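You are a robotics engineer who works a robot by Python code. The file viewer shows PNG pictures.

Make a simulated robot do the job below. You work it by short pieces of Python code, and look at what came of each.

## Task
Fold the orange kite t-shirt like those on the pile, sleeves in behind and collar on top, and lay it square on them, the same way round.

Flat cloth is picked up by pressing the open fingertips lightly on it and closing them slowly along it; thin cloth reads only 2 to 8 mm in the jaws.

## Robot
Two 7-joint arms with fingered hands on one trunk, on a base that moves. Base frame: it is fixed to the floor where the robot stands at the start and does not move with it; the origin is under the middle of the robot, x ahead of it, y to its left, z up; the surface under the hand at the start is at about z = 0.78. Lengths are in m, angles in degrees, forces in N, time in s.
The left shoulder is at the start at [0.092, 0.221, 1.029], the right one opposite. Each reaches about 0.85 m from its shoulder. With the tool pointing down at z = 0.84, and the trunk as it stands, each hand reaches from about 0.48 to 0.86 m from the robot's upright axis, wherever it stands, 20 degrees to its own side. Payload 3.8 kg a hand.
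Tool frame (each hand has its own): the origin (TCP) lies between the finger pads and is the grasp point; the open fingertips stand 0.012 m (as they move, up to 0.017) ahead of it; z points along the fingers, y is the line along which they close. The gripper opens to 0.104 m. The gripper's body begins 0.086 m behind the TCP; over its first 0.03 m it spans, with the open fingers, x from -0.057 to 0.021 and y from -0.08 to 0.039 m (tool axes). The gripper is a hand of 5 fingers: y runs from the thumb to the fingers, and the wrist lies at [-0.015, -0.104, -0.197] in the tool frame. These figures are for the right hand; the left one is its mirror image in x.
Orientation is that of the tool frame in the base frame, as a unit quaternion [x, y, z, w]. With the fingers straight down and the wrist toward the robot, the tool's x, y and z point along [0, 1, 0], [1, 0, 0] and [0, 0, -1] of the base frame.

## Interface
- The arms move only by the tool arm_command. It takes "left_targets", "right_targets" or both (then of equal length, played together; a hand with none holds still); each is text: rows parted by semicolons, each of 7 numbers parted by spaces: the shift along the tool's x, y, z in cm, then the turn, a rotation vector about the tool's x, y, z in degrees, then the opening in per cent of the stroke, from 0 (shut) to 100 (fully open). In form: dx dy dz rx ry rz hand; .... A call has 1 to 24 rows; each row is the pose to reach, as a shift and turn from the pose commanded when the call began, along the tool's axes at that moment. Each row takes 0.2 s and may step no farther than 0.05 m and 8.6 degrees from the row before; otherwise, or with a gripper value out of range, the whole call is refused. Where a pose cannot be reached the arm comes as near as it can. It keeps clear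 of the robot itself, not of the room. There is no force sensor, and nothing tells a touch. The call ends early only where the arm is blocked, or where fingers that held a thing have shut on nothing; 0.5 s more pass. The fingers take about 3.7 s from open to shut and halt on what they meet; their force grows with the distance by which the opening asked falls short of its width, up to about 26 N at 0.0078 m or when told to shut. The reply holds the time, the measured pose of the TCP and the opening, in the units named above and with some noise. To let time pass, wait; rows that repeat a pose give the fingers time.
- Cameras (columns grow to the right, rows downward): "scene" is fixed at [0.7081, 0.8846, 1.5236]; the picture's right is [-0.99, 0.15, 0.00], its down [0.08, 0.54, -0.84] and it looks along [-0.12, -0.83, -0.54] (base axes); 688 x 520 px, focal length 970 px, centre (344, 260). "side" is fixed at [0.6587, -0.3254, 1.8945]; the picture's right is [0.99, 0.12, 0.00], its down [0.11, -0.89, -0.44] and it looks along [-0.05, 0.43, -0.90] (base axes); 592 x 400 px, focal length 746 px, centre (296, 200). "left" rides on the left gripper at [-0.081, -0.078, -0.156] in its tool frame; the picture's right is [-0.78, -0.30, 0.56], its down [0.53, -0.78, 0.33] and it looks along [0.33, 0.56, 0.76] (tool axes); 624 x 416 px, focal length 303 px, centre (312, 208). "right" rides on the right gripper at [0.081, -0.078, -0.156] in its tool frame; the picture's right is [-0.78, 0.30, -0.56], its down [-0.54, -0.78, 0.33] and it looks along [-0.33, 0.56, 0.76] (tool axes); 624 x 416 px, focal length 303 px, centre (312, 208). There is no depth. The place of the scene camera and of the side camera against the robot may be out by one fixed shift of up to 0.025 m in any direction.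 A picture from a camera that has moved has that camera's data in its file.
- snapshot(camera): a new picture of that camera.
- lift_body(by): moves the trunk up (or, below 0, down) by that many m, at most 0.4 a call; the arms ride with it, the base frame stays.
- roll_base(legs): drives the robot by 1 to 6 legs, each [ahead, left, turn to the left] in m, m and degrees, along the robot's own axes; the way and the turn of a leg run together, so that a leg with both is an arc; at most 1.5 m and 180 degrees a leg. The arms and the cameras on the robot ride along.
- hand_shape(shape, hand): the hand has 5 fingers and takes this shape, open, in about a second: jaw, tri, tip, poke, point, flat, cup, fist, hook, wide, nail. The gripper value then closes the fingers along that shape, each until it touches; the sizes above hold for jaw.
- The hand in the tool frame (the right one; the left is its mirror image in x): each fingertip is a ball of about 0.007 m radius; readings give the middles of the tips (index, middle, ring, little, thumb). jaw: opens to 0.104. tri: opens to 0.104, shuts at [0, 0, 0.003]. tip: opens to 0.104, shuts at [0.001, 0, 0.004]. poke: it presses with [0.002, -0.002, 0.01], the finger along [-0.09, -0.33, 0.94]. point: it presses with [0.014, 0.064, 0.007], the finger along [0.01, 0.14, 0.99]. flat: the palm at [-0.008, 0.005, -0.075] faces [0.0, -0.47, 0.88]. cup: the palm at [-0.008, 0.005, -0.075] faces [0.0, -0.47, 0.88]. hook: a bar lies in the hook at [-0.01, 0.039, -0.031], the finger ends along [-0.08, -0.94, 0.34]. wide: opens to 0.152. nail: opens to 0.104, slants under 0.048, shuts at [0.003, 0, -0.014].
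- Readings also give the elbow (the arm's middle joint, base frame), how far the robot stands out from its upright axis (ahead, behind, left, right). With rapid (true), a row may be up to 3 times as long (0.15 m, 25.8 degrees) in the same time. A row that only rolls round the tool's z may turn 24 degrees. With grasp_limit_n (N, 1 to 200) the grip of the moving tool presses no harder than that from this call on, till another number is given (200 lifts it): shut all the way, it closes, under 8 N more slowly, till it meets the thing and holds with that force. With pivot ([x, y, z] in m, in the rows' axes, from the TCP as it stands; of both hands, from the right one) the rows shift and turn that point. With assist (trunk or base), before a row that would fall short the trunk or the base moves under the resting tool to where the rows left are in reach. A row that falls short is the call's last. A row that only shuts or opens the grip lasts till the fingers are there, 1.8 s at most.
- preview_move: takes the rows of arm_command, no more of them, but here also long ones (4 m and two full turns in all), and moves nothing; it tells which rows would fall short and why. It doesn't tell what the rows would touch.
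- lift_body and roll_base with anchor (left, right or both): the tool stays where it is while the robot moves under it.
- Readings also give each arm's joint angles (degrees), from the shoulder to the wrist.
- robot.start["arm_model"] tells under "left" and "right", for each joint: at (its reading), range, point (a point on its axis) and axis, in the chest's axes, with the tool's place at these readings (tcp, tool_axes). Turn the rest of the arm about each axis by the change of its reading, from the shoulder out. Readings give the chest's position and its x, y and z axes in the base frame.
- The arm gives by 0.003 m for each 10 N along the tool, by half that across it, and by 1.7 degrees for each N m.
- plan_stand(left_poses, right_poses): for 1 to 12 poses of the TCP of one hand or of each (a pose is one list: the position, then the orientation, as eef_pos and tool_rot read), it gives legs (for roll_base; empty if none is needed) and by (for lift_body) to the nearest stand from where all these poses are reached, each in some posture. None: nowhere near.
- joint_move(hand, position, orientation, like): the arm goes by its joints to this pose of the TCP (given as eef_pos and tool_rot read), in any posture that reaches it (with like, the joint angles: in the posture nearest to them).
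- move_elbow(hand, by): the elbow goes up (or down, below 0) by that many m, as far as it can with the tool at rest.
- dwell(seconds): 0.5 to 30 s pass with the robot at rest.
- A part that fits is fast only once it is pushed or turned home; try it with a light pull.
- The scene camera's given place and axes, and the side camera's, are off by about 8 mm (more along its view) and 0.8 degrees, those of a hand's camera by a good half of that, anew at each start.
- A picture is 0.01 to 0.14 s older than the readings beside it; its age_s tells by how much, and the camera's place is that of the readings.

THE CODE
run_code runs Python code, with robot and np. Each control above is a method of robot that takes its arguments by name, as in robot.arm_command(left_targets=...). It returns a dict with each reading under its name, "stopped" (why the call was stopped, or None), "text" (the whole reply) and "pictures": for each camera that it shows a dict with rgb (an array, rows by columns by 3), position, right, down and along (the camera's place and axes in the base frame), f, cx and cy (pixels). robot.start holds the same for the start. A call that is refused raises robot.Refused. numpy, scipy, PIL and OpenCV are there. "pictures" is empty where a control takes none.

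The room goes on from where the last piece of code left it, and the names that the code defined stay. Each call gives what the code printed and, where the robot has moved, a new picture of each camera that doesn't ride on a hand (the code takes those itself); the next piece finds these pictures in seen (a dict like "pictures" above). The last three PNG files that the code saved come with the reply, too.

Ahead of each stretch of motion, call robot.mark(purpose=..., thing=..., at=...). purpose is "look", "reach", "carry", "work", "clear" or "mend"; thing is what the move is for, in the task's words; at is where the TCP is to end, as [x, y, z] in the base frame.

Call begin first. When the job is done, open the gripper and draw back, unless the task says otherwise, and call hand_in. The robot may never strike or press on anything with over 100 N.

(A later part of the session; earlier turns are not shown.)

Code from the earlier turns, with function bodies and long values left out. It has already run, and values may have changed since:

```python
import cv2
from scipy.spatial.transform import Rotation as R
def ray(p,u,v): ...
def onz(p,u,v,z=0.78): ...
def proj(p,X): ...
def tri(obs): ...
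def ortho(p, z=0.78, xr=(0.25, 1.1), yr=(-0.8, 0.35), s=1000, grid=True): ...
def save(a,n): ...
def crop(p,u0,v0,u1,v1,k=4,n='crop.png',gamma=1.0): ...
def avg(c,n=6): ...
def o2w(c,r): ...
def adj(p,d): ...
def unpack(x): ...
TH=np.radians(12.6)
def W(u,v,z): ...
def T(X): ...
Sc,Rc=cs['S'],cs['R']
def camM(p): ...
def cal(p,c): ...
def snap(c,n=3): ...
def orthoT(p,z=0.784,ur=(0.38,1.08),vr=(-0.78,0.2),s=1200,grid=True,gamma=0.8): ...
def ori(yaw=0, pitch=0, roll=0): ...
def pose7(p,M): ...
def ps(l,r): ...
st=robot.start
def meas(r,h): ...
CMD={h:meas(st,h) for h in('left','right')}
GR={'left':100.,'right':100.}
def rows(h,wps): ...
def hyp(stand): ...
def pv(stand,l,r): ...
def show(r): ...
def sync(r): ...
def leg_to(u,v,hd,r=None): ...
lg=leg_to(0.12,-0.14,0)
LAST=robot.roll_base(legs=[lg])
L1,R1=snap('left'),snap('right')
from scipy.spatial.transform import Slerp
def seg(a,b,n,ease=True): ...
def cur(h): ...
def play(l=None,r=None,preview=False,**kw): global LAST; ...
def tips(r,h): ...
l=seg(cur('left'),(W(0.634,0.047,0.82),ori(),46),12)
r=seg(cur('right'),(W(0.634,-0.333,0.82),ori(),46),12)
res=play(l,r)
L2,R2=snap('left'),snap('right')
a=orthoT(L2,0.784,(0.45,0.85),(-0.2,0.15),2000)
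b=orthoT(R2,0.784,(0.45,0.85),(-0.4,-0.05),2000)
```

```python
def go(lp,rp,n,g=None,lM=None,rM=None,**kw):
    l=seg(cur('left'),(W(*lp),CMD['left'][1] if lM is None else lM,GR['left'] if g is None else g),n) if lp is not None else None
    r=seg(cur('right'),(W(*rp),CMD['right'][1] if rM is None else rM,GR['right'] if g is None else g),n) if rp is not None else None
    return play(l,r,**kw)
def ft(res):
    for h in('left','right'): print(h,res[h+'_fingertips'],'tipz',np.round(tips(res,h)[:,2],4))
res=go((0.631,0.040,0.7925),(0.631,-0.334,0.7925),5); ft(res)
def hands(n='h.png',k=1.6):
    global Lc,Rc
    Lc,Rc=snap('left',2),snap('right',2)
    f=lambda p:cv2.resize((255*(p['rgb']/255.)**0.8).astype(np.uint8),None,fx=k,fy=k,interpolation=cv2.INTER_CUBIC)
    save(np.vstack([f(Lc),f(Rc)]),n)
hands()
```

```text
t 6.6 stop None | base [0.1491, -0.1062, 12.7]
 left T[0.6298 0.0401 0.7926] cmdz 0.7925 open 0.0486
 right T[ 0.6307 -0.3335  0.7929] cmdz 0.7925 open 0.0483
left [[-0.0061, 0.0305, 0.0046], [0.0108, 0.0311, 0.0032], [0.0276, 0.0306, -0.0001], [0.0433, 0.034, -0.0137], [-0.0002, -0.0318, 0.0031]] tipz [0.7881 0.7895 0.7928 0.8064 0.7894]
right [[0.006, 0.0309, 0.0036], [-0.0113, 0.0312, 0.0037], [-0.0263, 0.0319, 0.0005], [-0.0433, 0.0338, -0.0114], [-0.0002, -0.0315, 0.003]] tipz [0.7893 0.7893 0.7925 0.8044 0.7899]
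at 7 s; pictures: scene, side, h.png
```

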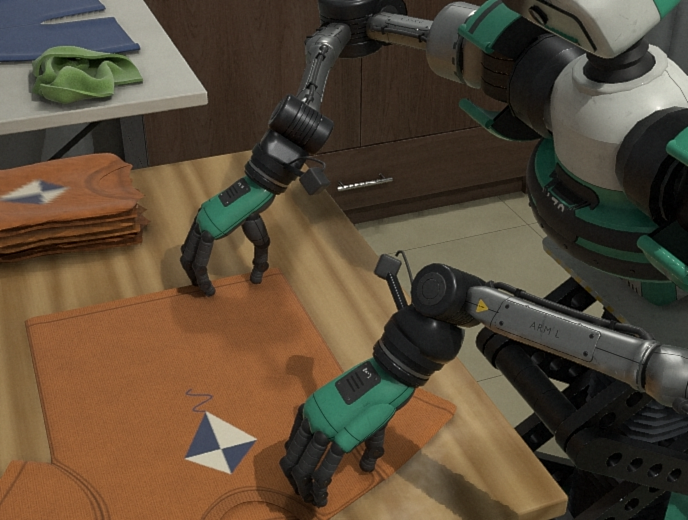

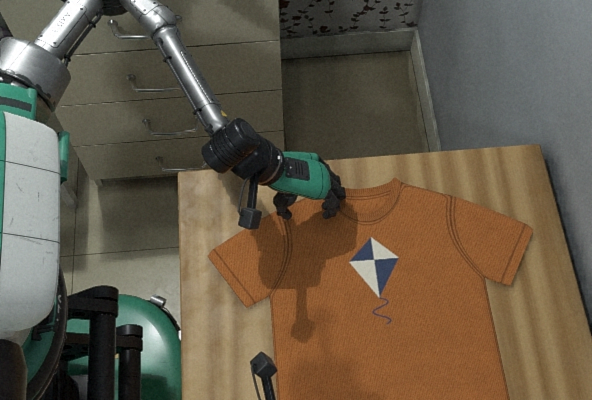

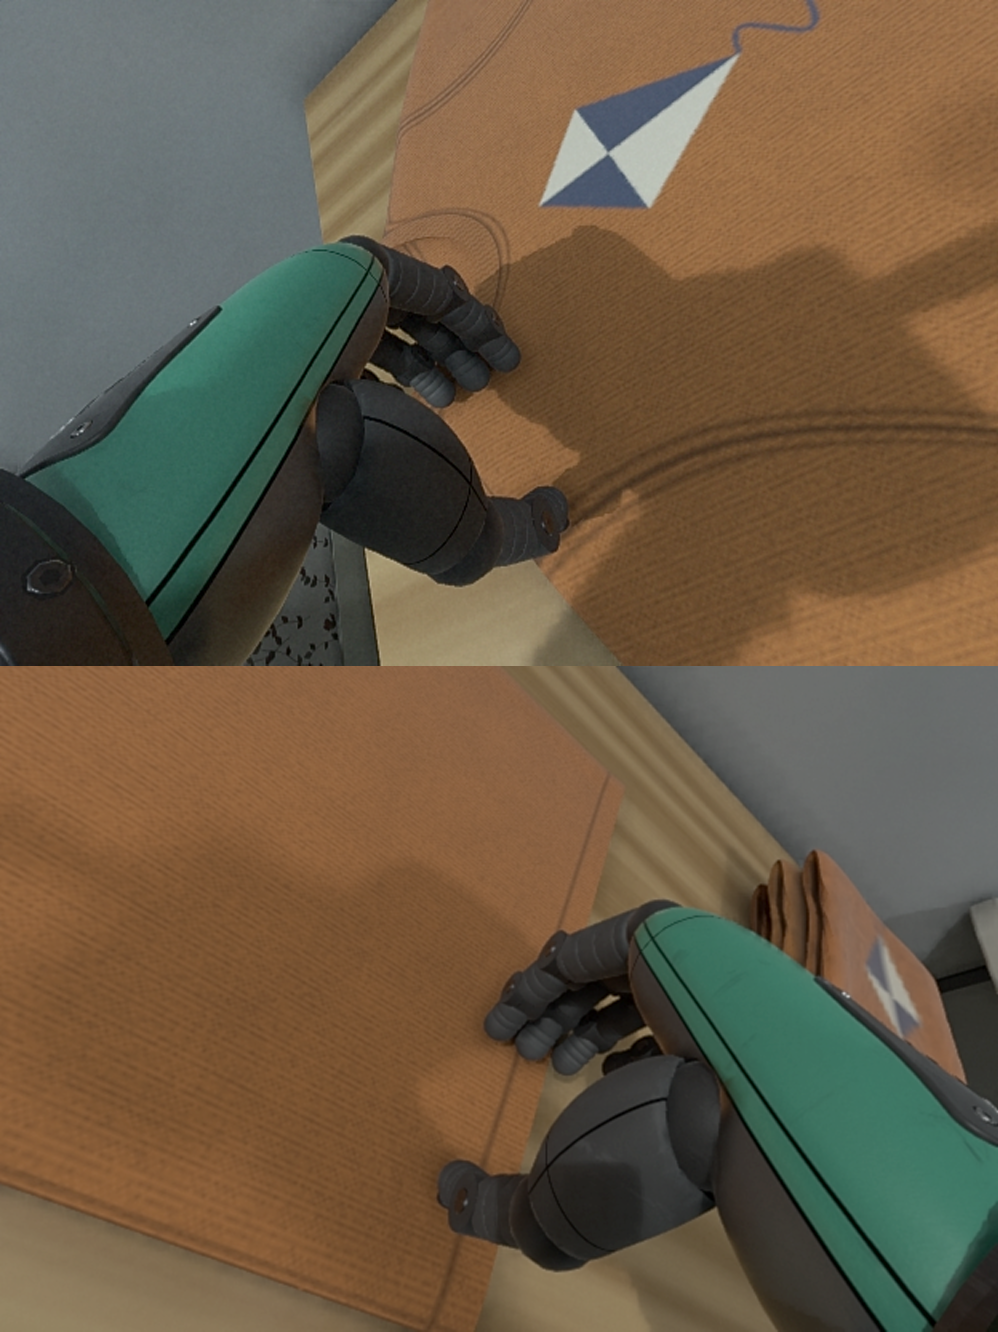

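```python
res=go((0.631,0.040,0.7903),(0.631,-0.334,0.7903),2); ft(res)
print(res['left_tool_rot'],res['right_tool_rot'],R.from_matrix(ori()).as_quat())
```

```text
t 7.4 stop None | base [0.1491, -0.1062, 12.7]
 left T[0.6304 0.0399 0.7908] cmdz 0.7903 open 0.0486
 right T[ 0.6312 -0.3336  0.7912] cmdz 0.7903 open 0.0483
left [[-0.0061, 0.0305, 0.0046], [0.0108, 0.0311, 0.0032], [0.0276, 0.0306, -0.0001], [0.0433, 0.034, -0.0137], [-0.0002, -0.0318, 0.0031]] tipz [0.7863 0.7877 0.791  0.8046 0.7876]
right [[0.006, 0.0309, 0.0036], [-0.0113, 0.0312, 0.0037], [-0.0263, 0.0319, 0.0005], [-0.0433, 0.0338, -0.0114], [-0.0002, -0.0315, 0.003]] tipz [0.7877 0.7876 0.7908 0.8027 0.7881]
[0.624, 0.781, 0.001, 0.001] [0.627, 0.779, 0.001, 0.001] [0.62524266 0.78043041 0.         0.        ]
at 7 s; pictures: scene, side
```

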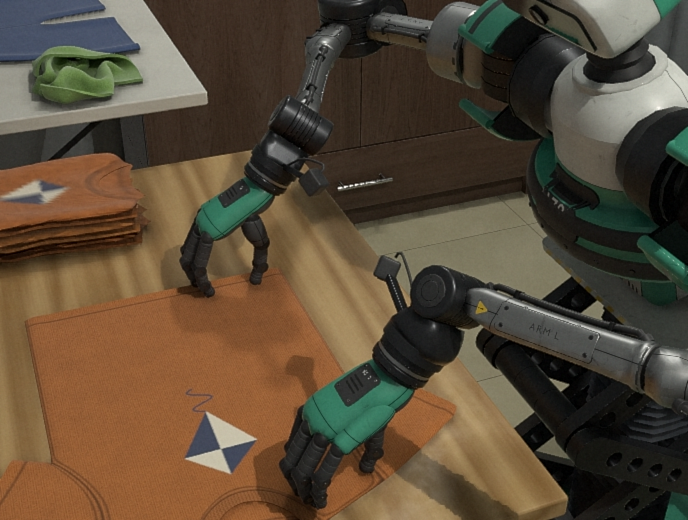

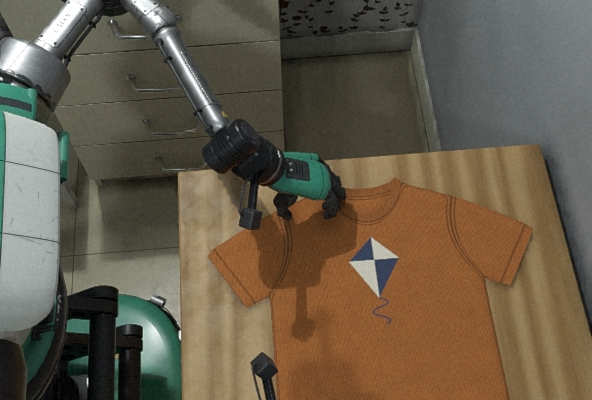

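```python
robot.mark(purpose='work',thing='orange kite t-shirt, pinch the near fold line',at=[float(a) for a in W(0.631,0.04,0.789)])
def closing(lp,rp,g0,g1,n,hold=0):
    gs=list(np.linspace(g0,g1,n+1)[1:])+[g1]*hold
    l=[(W(*lp),CMD['left'][1],g) for g in gs] if lp is not None else None
    r=[(W(*rp),CMD['right'][1],g) for g in gs] if rp is not None else None
    return l,r
l,r=closing((0.631,0.040,0.789),(0.631,-0.334,0.7893),46,0,14,2)
l=[(l[0][0],l[0][1],46)]+l; r=[(r[0][0],r[0][1],46)]+r
res=play(l,r); ft(res); hands()
```

```text
t 12.5 stop None | base [0.1491, -0.1062, 12.7]
 left T[0.6308 0.0402 0.7896] cmdz 0.7890 open 0.0042
 right T[ 0.6303 -0.3332  0.7906] cmdz 0.7893 open 0.0066
left [[-0.0116, 0.0103, 0.0037], [0.0109, 0.0091, 0.003], [0.0274, 0.0045, -0.0004], [0.0419, 0.0071, -0.0124], [-0.0041, -0.0029, 0.0011]] tipz [0.7859 0.7866 0.79   0.802  0.7885]
right [[0.0035, 0.0117, 0.0036], [-0.0101, 0.0093, 0.0017], [-0.0268, 0.0067, -0.0003], [-0.0431, 0.008, -0.0121], [0.0, 0.0, -0.0007]] tipz [0.787  0.7889 0.7909 0.8027 0.7913]
at 13 s; pictures: scene, side, h.png
```

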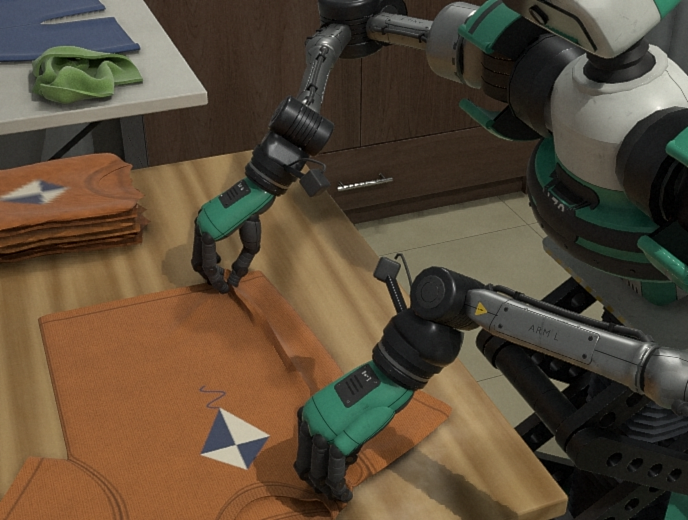

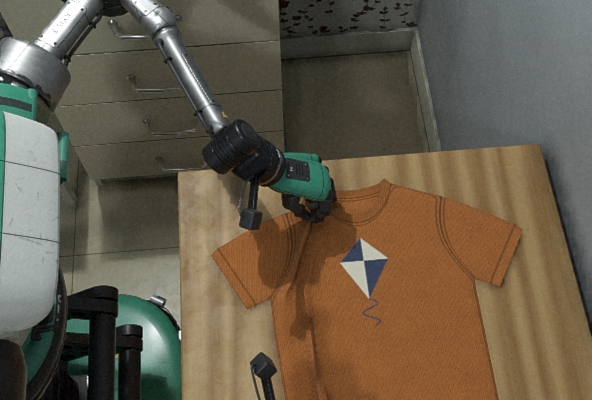

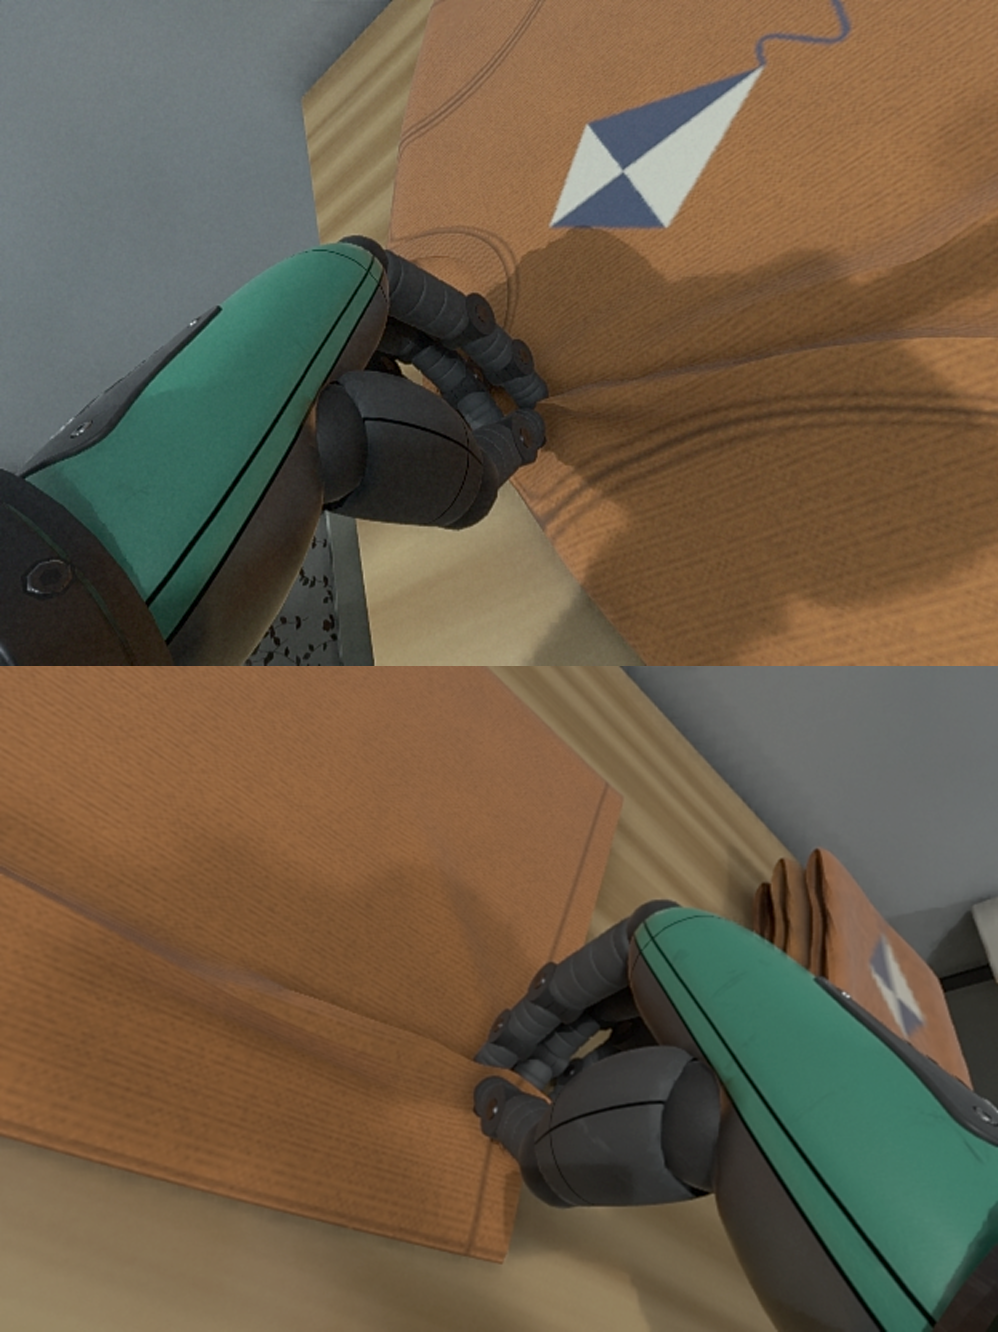

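```python
robot.mark(purpose='work',thing='orange kite t-shirt, fold the near side behind',at=[float(a) for a in W(0.75,0.042,0.97)])
def path2(uz,vl,vr,g=0,pit=None):
    l=[];r=[]
    for i,(u,z) in enumerate(uz):
        M=ori(0,0 if pit is None else pit[i],0)
        l.append((W(u,vl,z),M,g)); r.append((W(u,vr,z),M,g))
    return l,r
uz=[(0.631,0.795),(0.632,0.805),(0.635,0.818),(0.640,0.833),(0.647,0.850),(0.656,0.868),(0.667,0.886),(0.680,0.903),(0.694,0.919),(0.709,0.934),(0.723,0.947),(0.736,0.958),(0.745,0.966),(0.75,0.97)]
l,r=path2(uz,0.042,-0.336)
res=play(l,r); ft(res); hands()
```

```text
t 16.0 stop None | base [0.1491, -0.1062, 12.7]
 left T[0.7495 0.0418 0.9698] cmdz 0.9700 open 0.0003
 right T[ 0.7498 -0.335   0.9705] cmdz 0.9700 open 0.0063
left [[-0.0071, 0.0082, 0.0049], [0.0115, 0.0096, 0.0041], [0.0272, 0.002, 0.0003], [0.0418, 0.0042, -0.0128], [0.0012, 0.0054, -0.0017]] tipz [0.9649 0.9657 0.9695 0.9826 0.9715]
right [[0.0035, 0.0117, 0.0036], [-0.0101, 0.0093, 0.0017], [-0.0267, 0.0054, 0.0006], [-0.0431, 0.008, -0.0121], [0.0, 0.0, -0.0007]] tipz [0.9669 0.9688 0.9699 0.9827 0.9712]
at 16 s; pictures: scene, side, h.png
```

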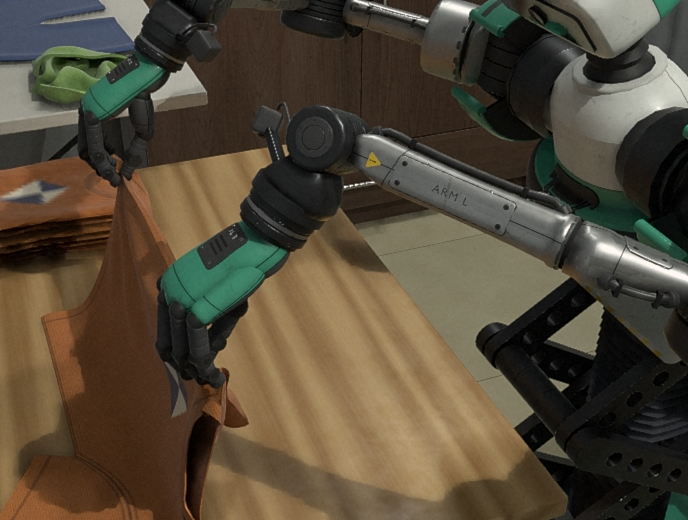

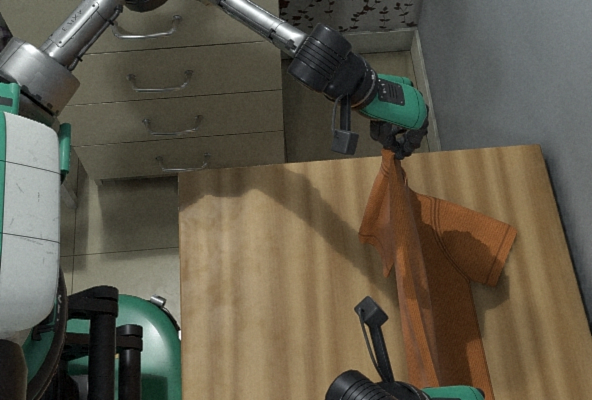

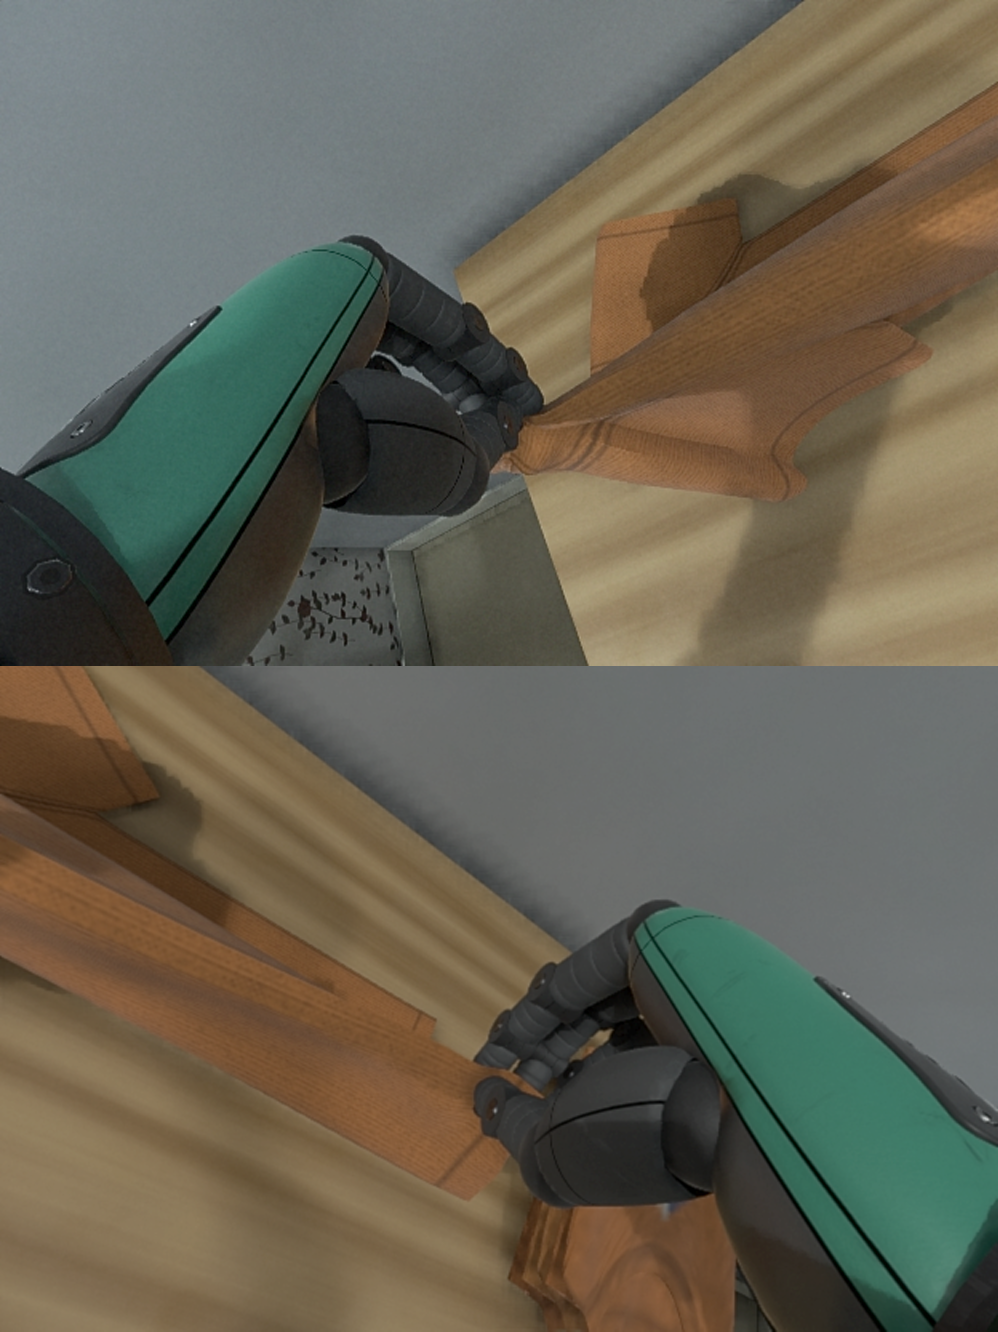

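```python
Sc,Dc=snap('scene'),snap('side')
for n,o in [('sleeve top corner',[(Dc,360,233),(Lc,497,311)]),('sleeve low corner',[(Dc,388,277),(Lc,582.5,220)])]:
    X,e=tri(o); print(n,np.round(T(X),3),e)
crop(Dc,320,120,540,400,4,'c1.png',0.7); crop(Sc,20,140,300,520,3,'c2.png',0.7)
```

```text
sleeve top corner [ 0.697 -0.029  0.855] [array([-1.6,  0. ]), array([-1.7, -3.2])]
sleeve low corner [ 0.726 -0.107  0.868] [array([-2.1,  0.5]), array([-3.8, -3.7])]
at 17 s; pictures: c1.png, c2.png
```

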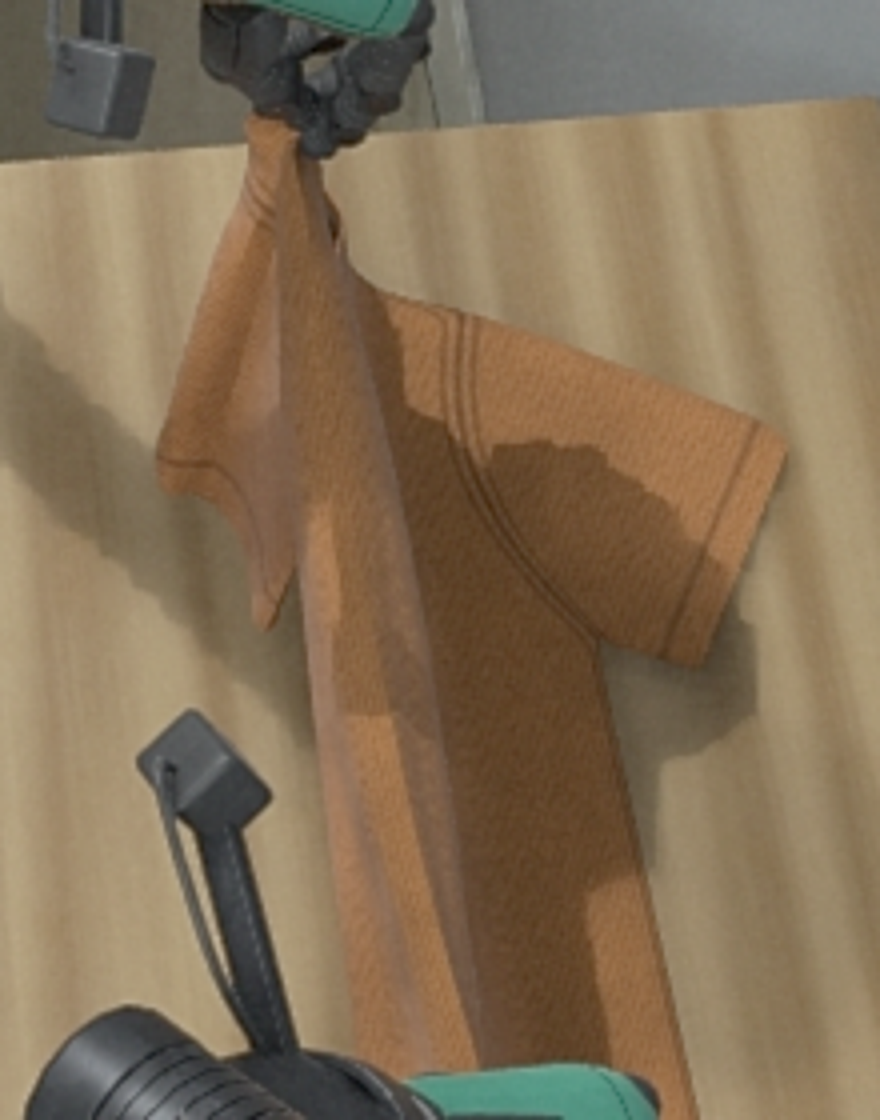

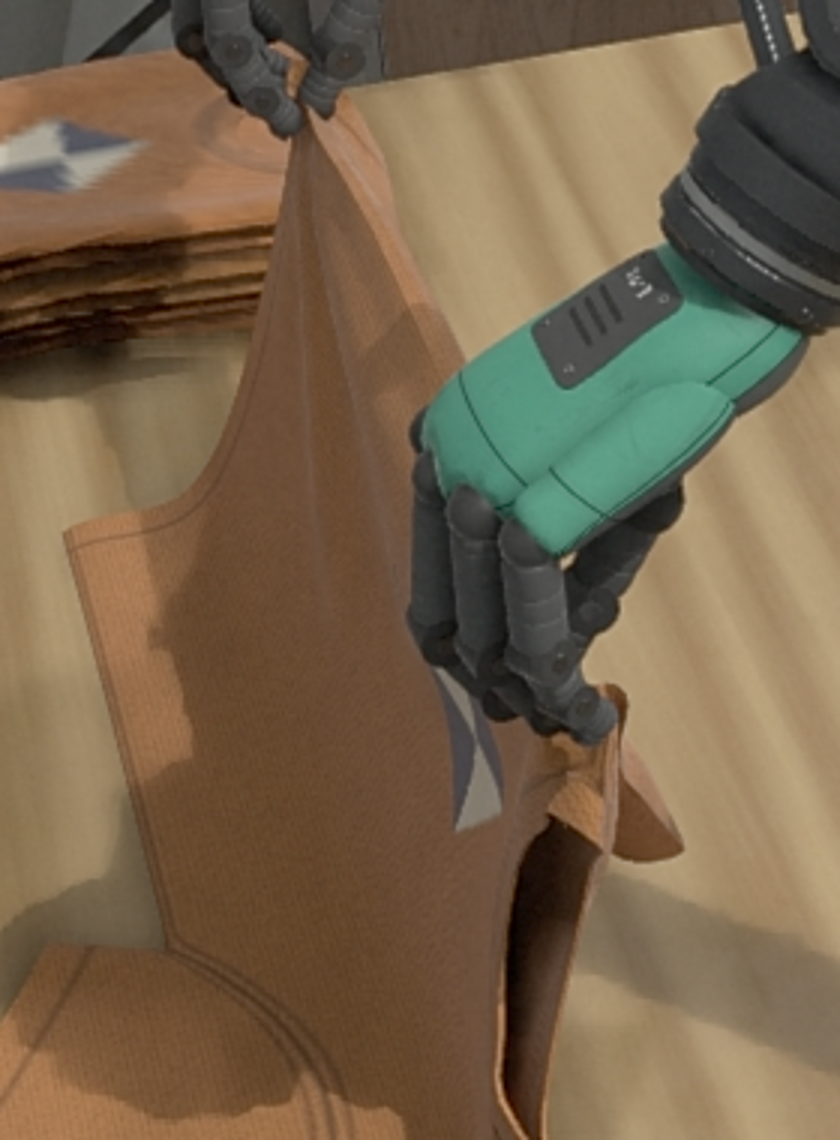

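```python
uzA=[(0.755,0.962),(0.762,0.948),(0.768,0.932),(0.770,0.917),(0.767,0.904),(0.758,0.895),(0.746,0.889),(0.733,0.884),(0.720,0.879),(0.707,0.874),(0.694,0.868),(0.682,0.862)]
pA=[2,6,10,14,17,20,20,20,20,20,20,20]
uzB=[(0.670,0.855),(0.658,0.847),(0.646,0.839),(0.634,0.831),(0.622,0.824),(0.610,0.818),(0.598,0.813),(0.588,0.809),(0.580,0.806)]
pB=[20]*len(uzB)
l,r=path2(uzA+uzB,0.042,-0.336,0,pA+pB)
t=play(l,r,preview=True)
if 'every row' in t:
    robot.mark(purpose='work',thing='orange kite t-shirt, fold the near side behind',at=[float(a) for a in W(0.58,0.042,0.806)])
    res=play(l[:len(uzA)],r[:len(uzA)]); hands()
```

```text
left hand would fall short: row 17, 18, 19, 20, 21 (row 17: joint 4 at its end (1 is at the shoulder); short by 0.003 m and 0.0 degrees; the last pose is in reach with the trunk moved by 0.05 m; with assist the robot looks for a place from which the rows are in reach)
right hand would fall short: row 17, 18, 19, 20, 21 (row 17: joint 4 at its end (1 is at the shoulder); short by 0.004 m and 0.0 degrees; the last pose is in reach with the trunk moved by 0.05 m; with assist the robot looks for a place from which the rows are in reach)
at 17 s; pictures: scene, side
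```

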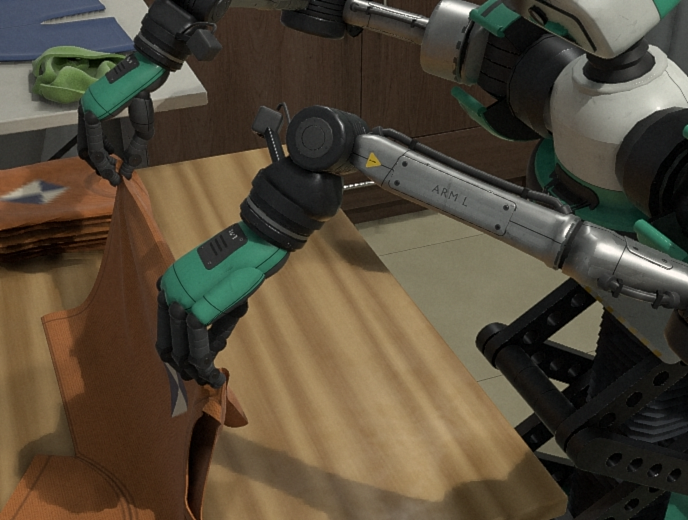

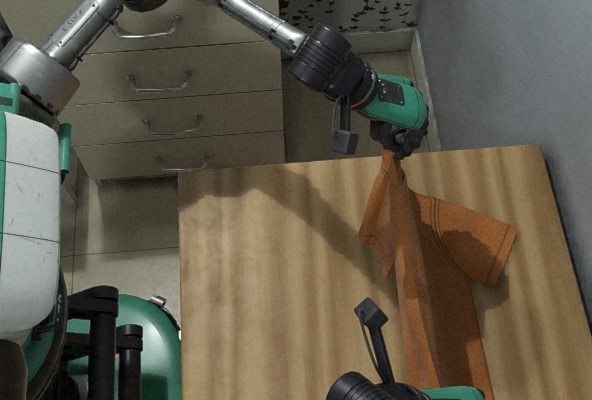

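```python
uzA=[(0.757,0.962),(0.766,0.948),(0.774,0.932),(0.778,0.917),(0.776,0.904),(0.767,0.895),(0.755,0.889),(0.742,0.884),(0.729,0.879),(0.716,0.874),(0.703,0.868),(0.690,0.861)]
uzB=[(0.678,0.854),(0.666,0.846),(0.654,0.838),(0.642,0.830),(0.630,0.823),(0.618,0.817),(0.607,0.812),(0.598,0.808),(0.592,0.805)]
pB=[20,20,20,19,17,14,11,9,8]
l,r=path2(uzA+uzB,0.042,-0.336,0,pA+pB)
t=play(l,r,preview=True)
if 'every row' in t:
    robot.mark(purpose='work',thing='orange kite t-shirt, fold the near side behind',at=[float(a) for a in W(0.592,0.042,0.805)])
    res=play(l[:len(uzA)],r[:len(uzA)]); hands()
```

```text
every row is in reach
t 19.4 stop None | base [0.1491, -0.1062, 12.7]
 left T[0.6884 0.0421 0.8608] cmdz 0.8610 open 0.0003
 right T[ 0.6894 -0.3352  0.8611] cmdz 0.8610 open 0.0063
at 20 s; pictures: scene, side, h.png
```

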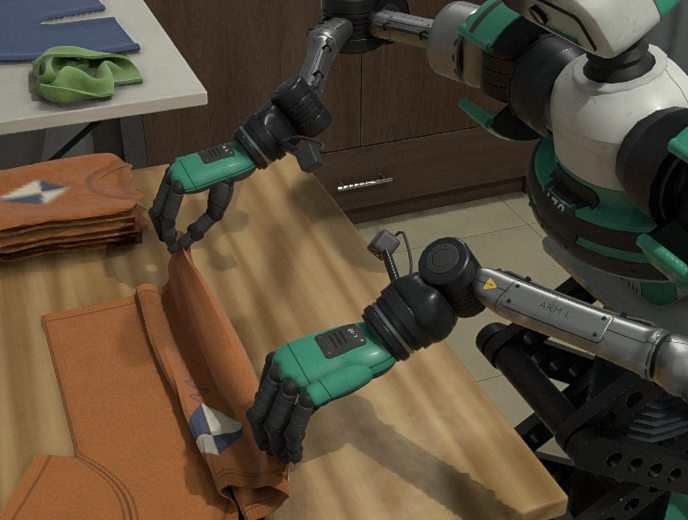

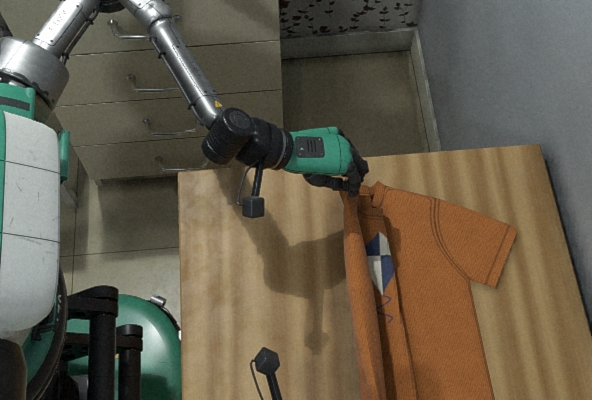

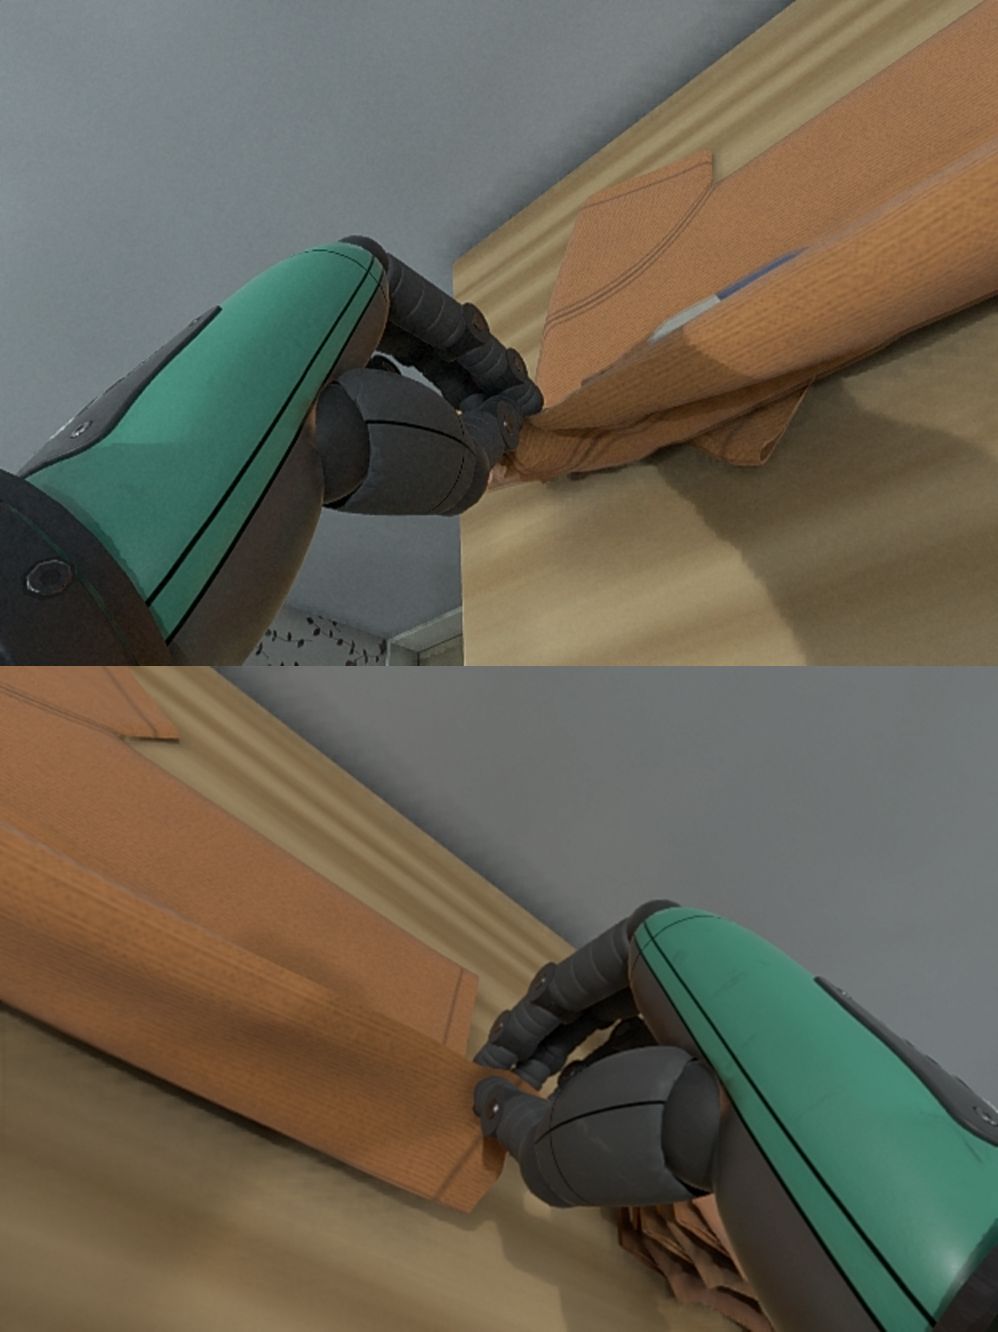

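```python
for uv in [(765,465),(735,463),(808,385),(690,440)]:
    print(np.round(T(onz(Lc,uv[0]/1.6,uv[1]/1.6,0.784)),3))
crop(Lc,290,180,624,330,4,'c1.png',0.6)
Sc=snap('scene'); crop(Sc,100,220,340,520,4,'c2.png',0.7)
save(orthoT(Lc,0.784,(0.55,0.9),(-0.25,0.15),2500,gamma=0.6),'o1.png')
```

```text
[ 0.668 -0.028  0.784]
[ 0.675 -0.018  0.784]
[ 0.692 -0.059  0.784]
[ 0.694 -0.006  0.784]
at 20 s; pictures: c1.png, c2.png, o1.png
```

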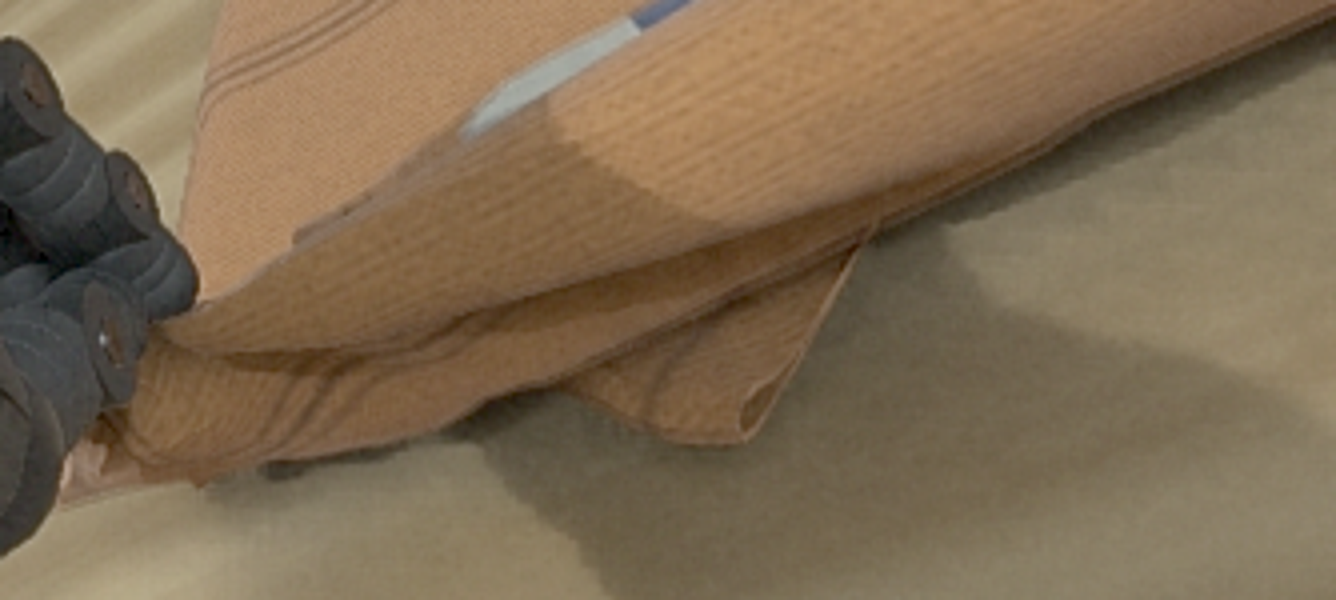

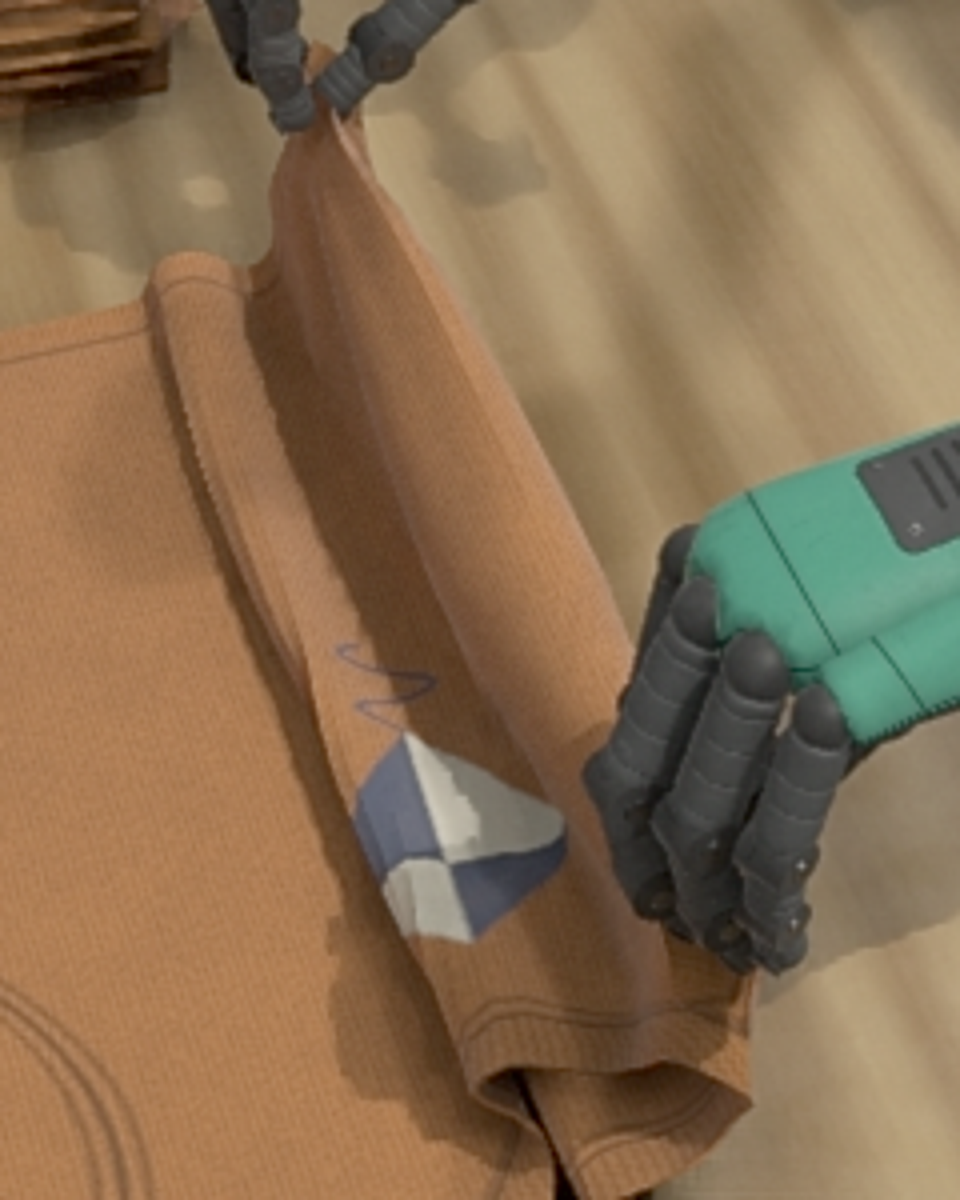

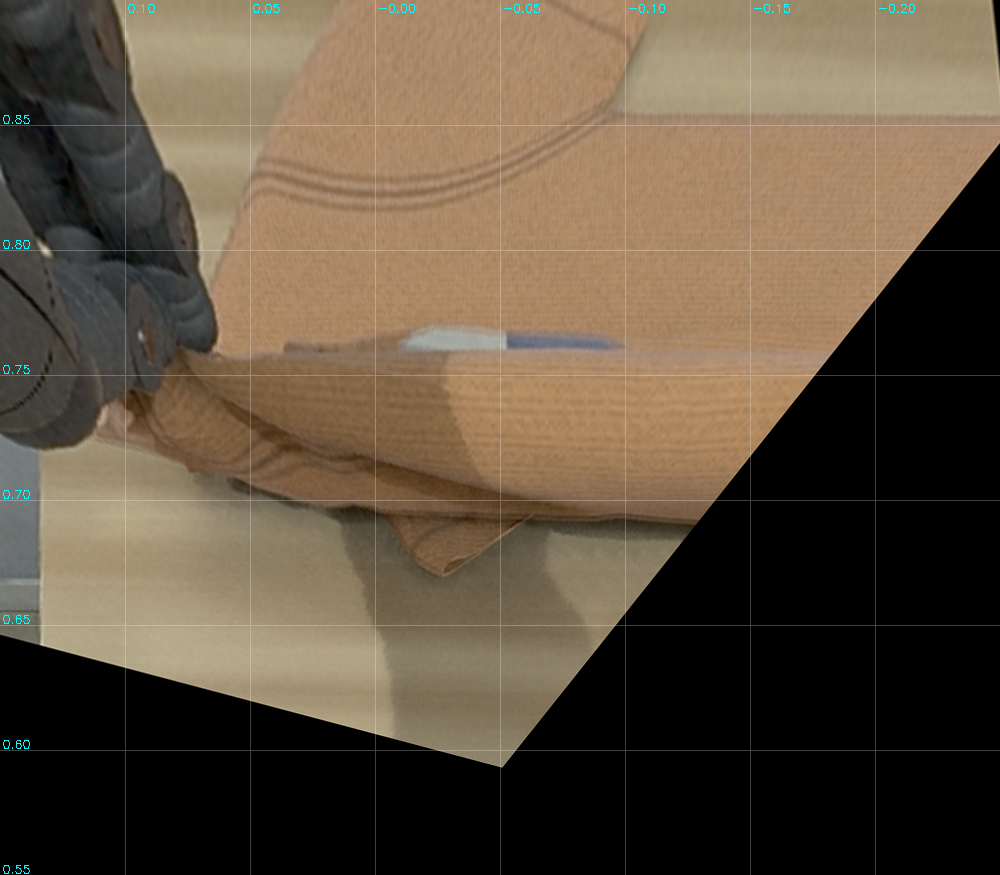

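```python
robot.mark(purpose='work',thing='orange kite t-shirt, fold the near side behind',at=[float(a) for a in W(0.525,0.042,0.805)])
LAST=robot.roll_base(legs=[[-0.10,0,0]]); sync(LAST); show(LAST); hands()
```

```text
t 22.1 stop None | base [0.0548, -0.1303, 12.7]
 left T[0.5913 0.0423 0.861 ] cmdz 0.8610 open 0.0003
 right T[ 0.5921 -0.3357  0.8609] cmdz 0.8609 open 0.0063
at 22 s; pictures: scene, side, h.png
```

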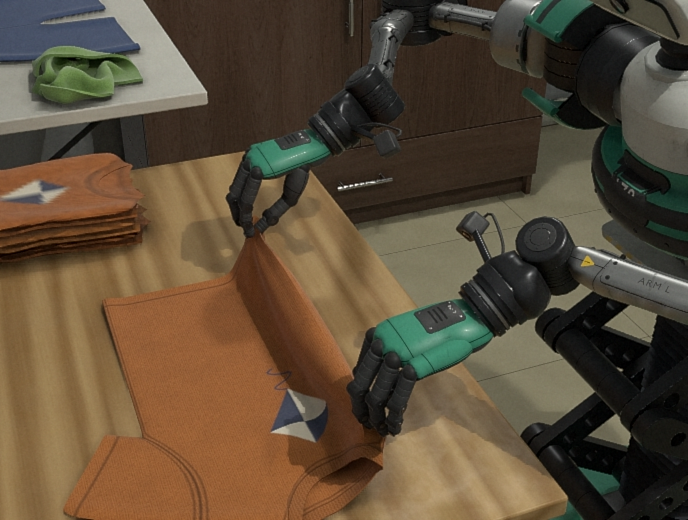

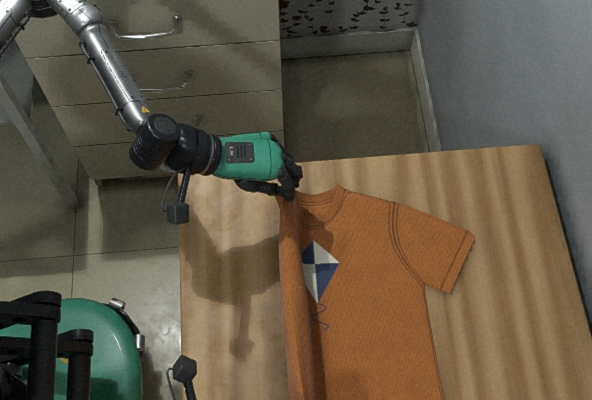

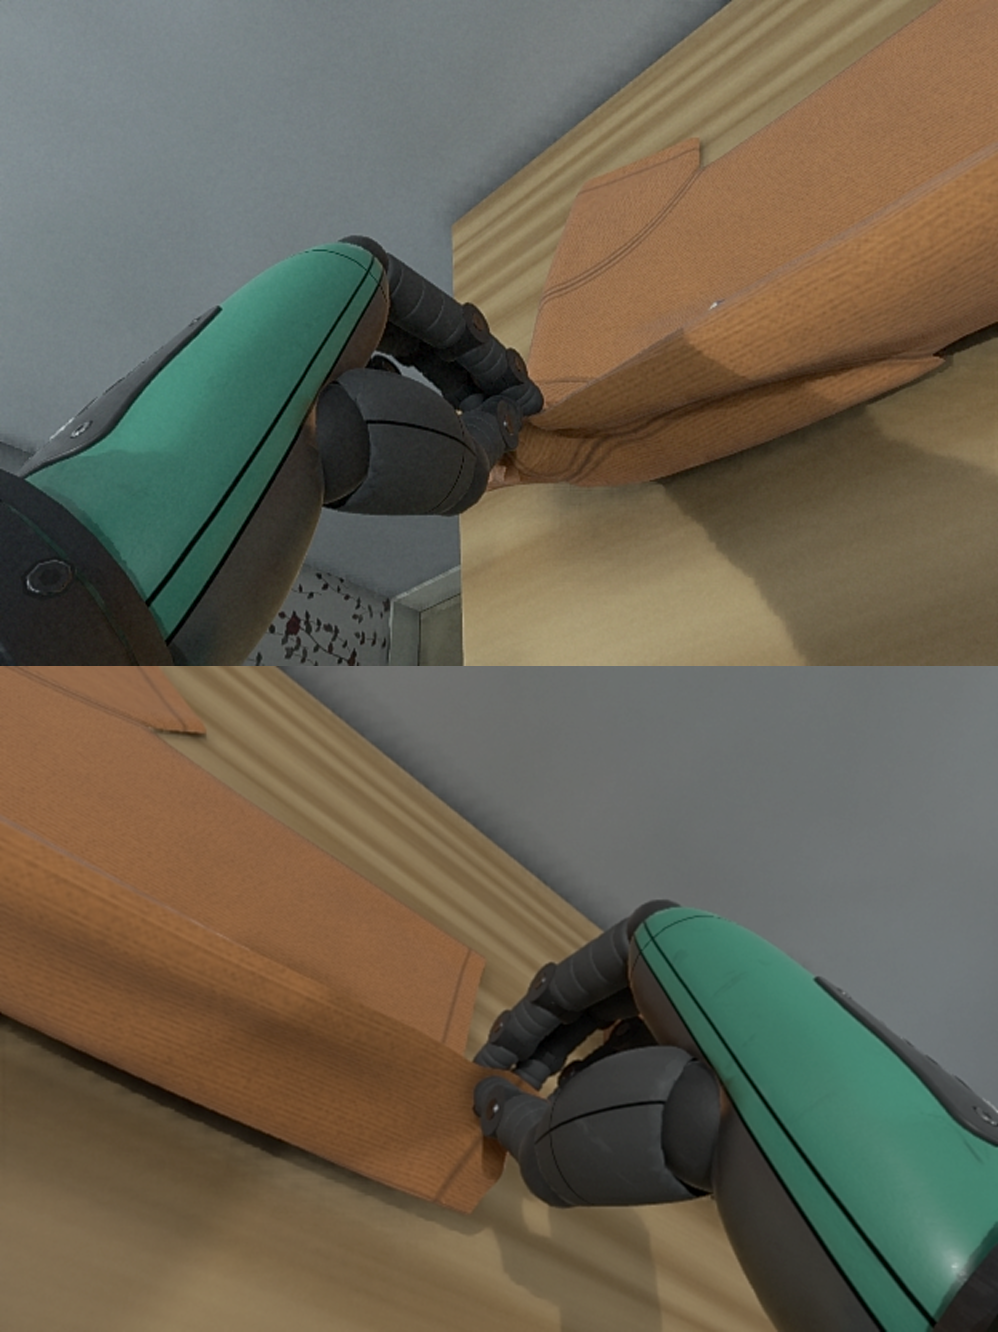

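```python
def along_ray(p,u,v,zs):
    for z in zs: print('  ',np.round(T(onz(p,u,v,z)),3),end='')
    print()
zs=(0.784,0.795,0.805,0.815,0.825)
print('hem corner'); along_ray(Rc,295,341,zs)
print('edge mid'); along_ray(Rc,1,217,zs)
print('sleeve low corner'); along_ray(Lc,590,224,zs)
print('edge L'); along_ray(Lc,622,206,zs)
crop(Lc,290,150,624,330,4,'c1.png',0.6); crop(Rc,0,150,340,380,4,'c2.png',0.6)
Sc=snap('scene'); crop(Sc,180,210,420,520,4,'c3.png',0.7)
```

```text
hem corner
   [ 0.591 -0.382  0.784]   [ 0.584 -0.375  0.795]   [ 0.577 -0.369  0.805]   [ 0.571 -0.362  0.815]   [ 0.565 -0.356  0.825]
edge mid
   [ 0.579 -0.183  0.784]   [ 0.573 -0.187  0.795]   [ 0.567 -0.191  0.805]   [ 0.562 -0.195  0.815]   [ 0.556 -0.198  0.825]
sleeve low corner
   [ 0.579 -0.1    0.784]   [ 0.573 -0.096  0.795]   [ 0.567 -0.093  0.805]   [ 0.561 -0.09   0.815]   [ 0.555 -0.087  0.825]
edge L
   [ 0.581 -0.117  0.784]   [ 0.574 -0.113  0.795]   [ 0.568 -0.109  0.805]   [ 0.562 -0.105  0.815]   [ 0.556 -0.101  0.825]
at 22 s; pictures: c1.png, c2.png, c3.png
```

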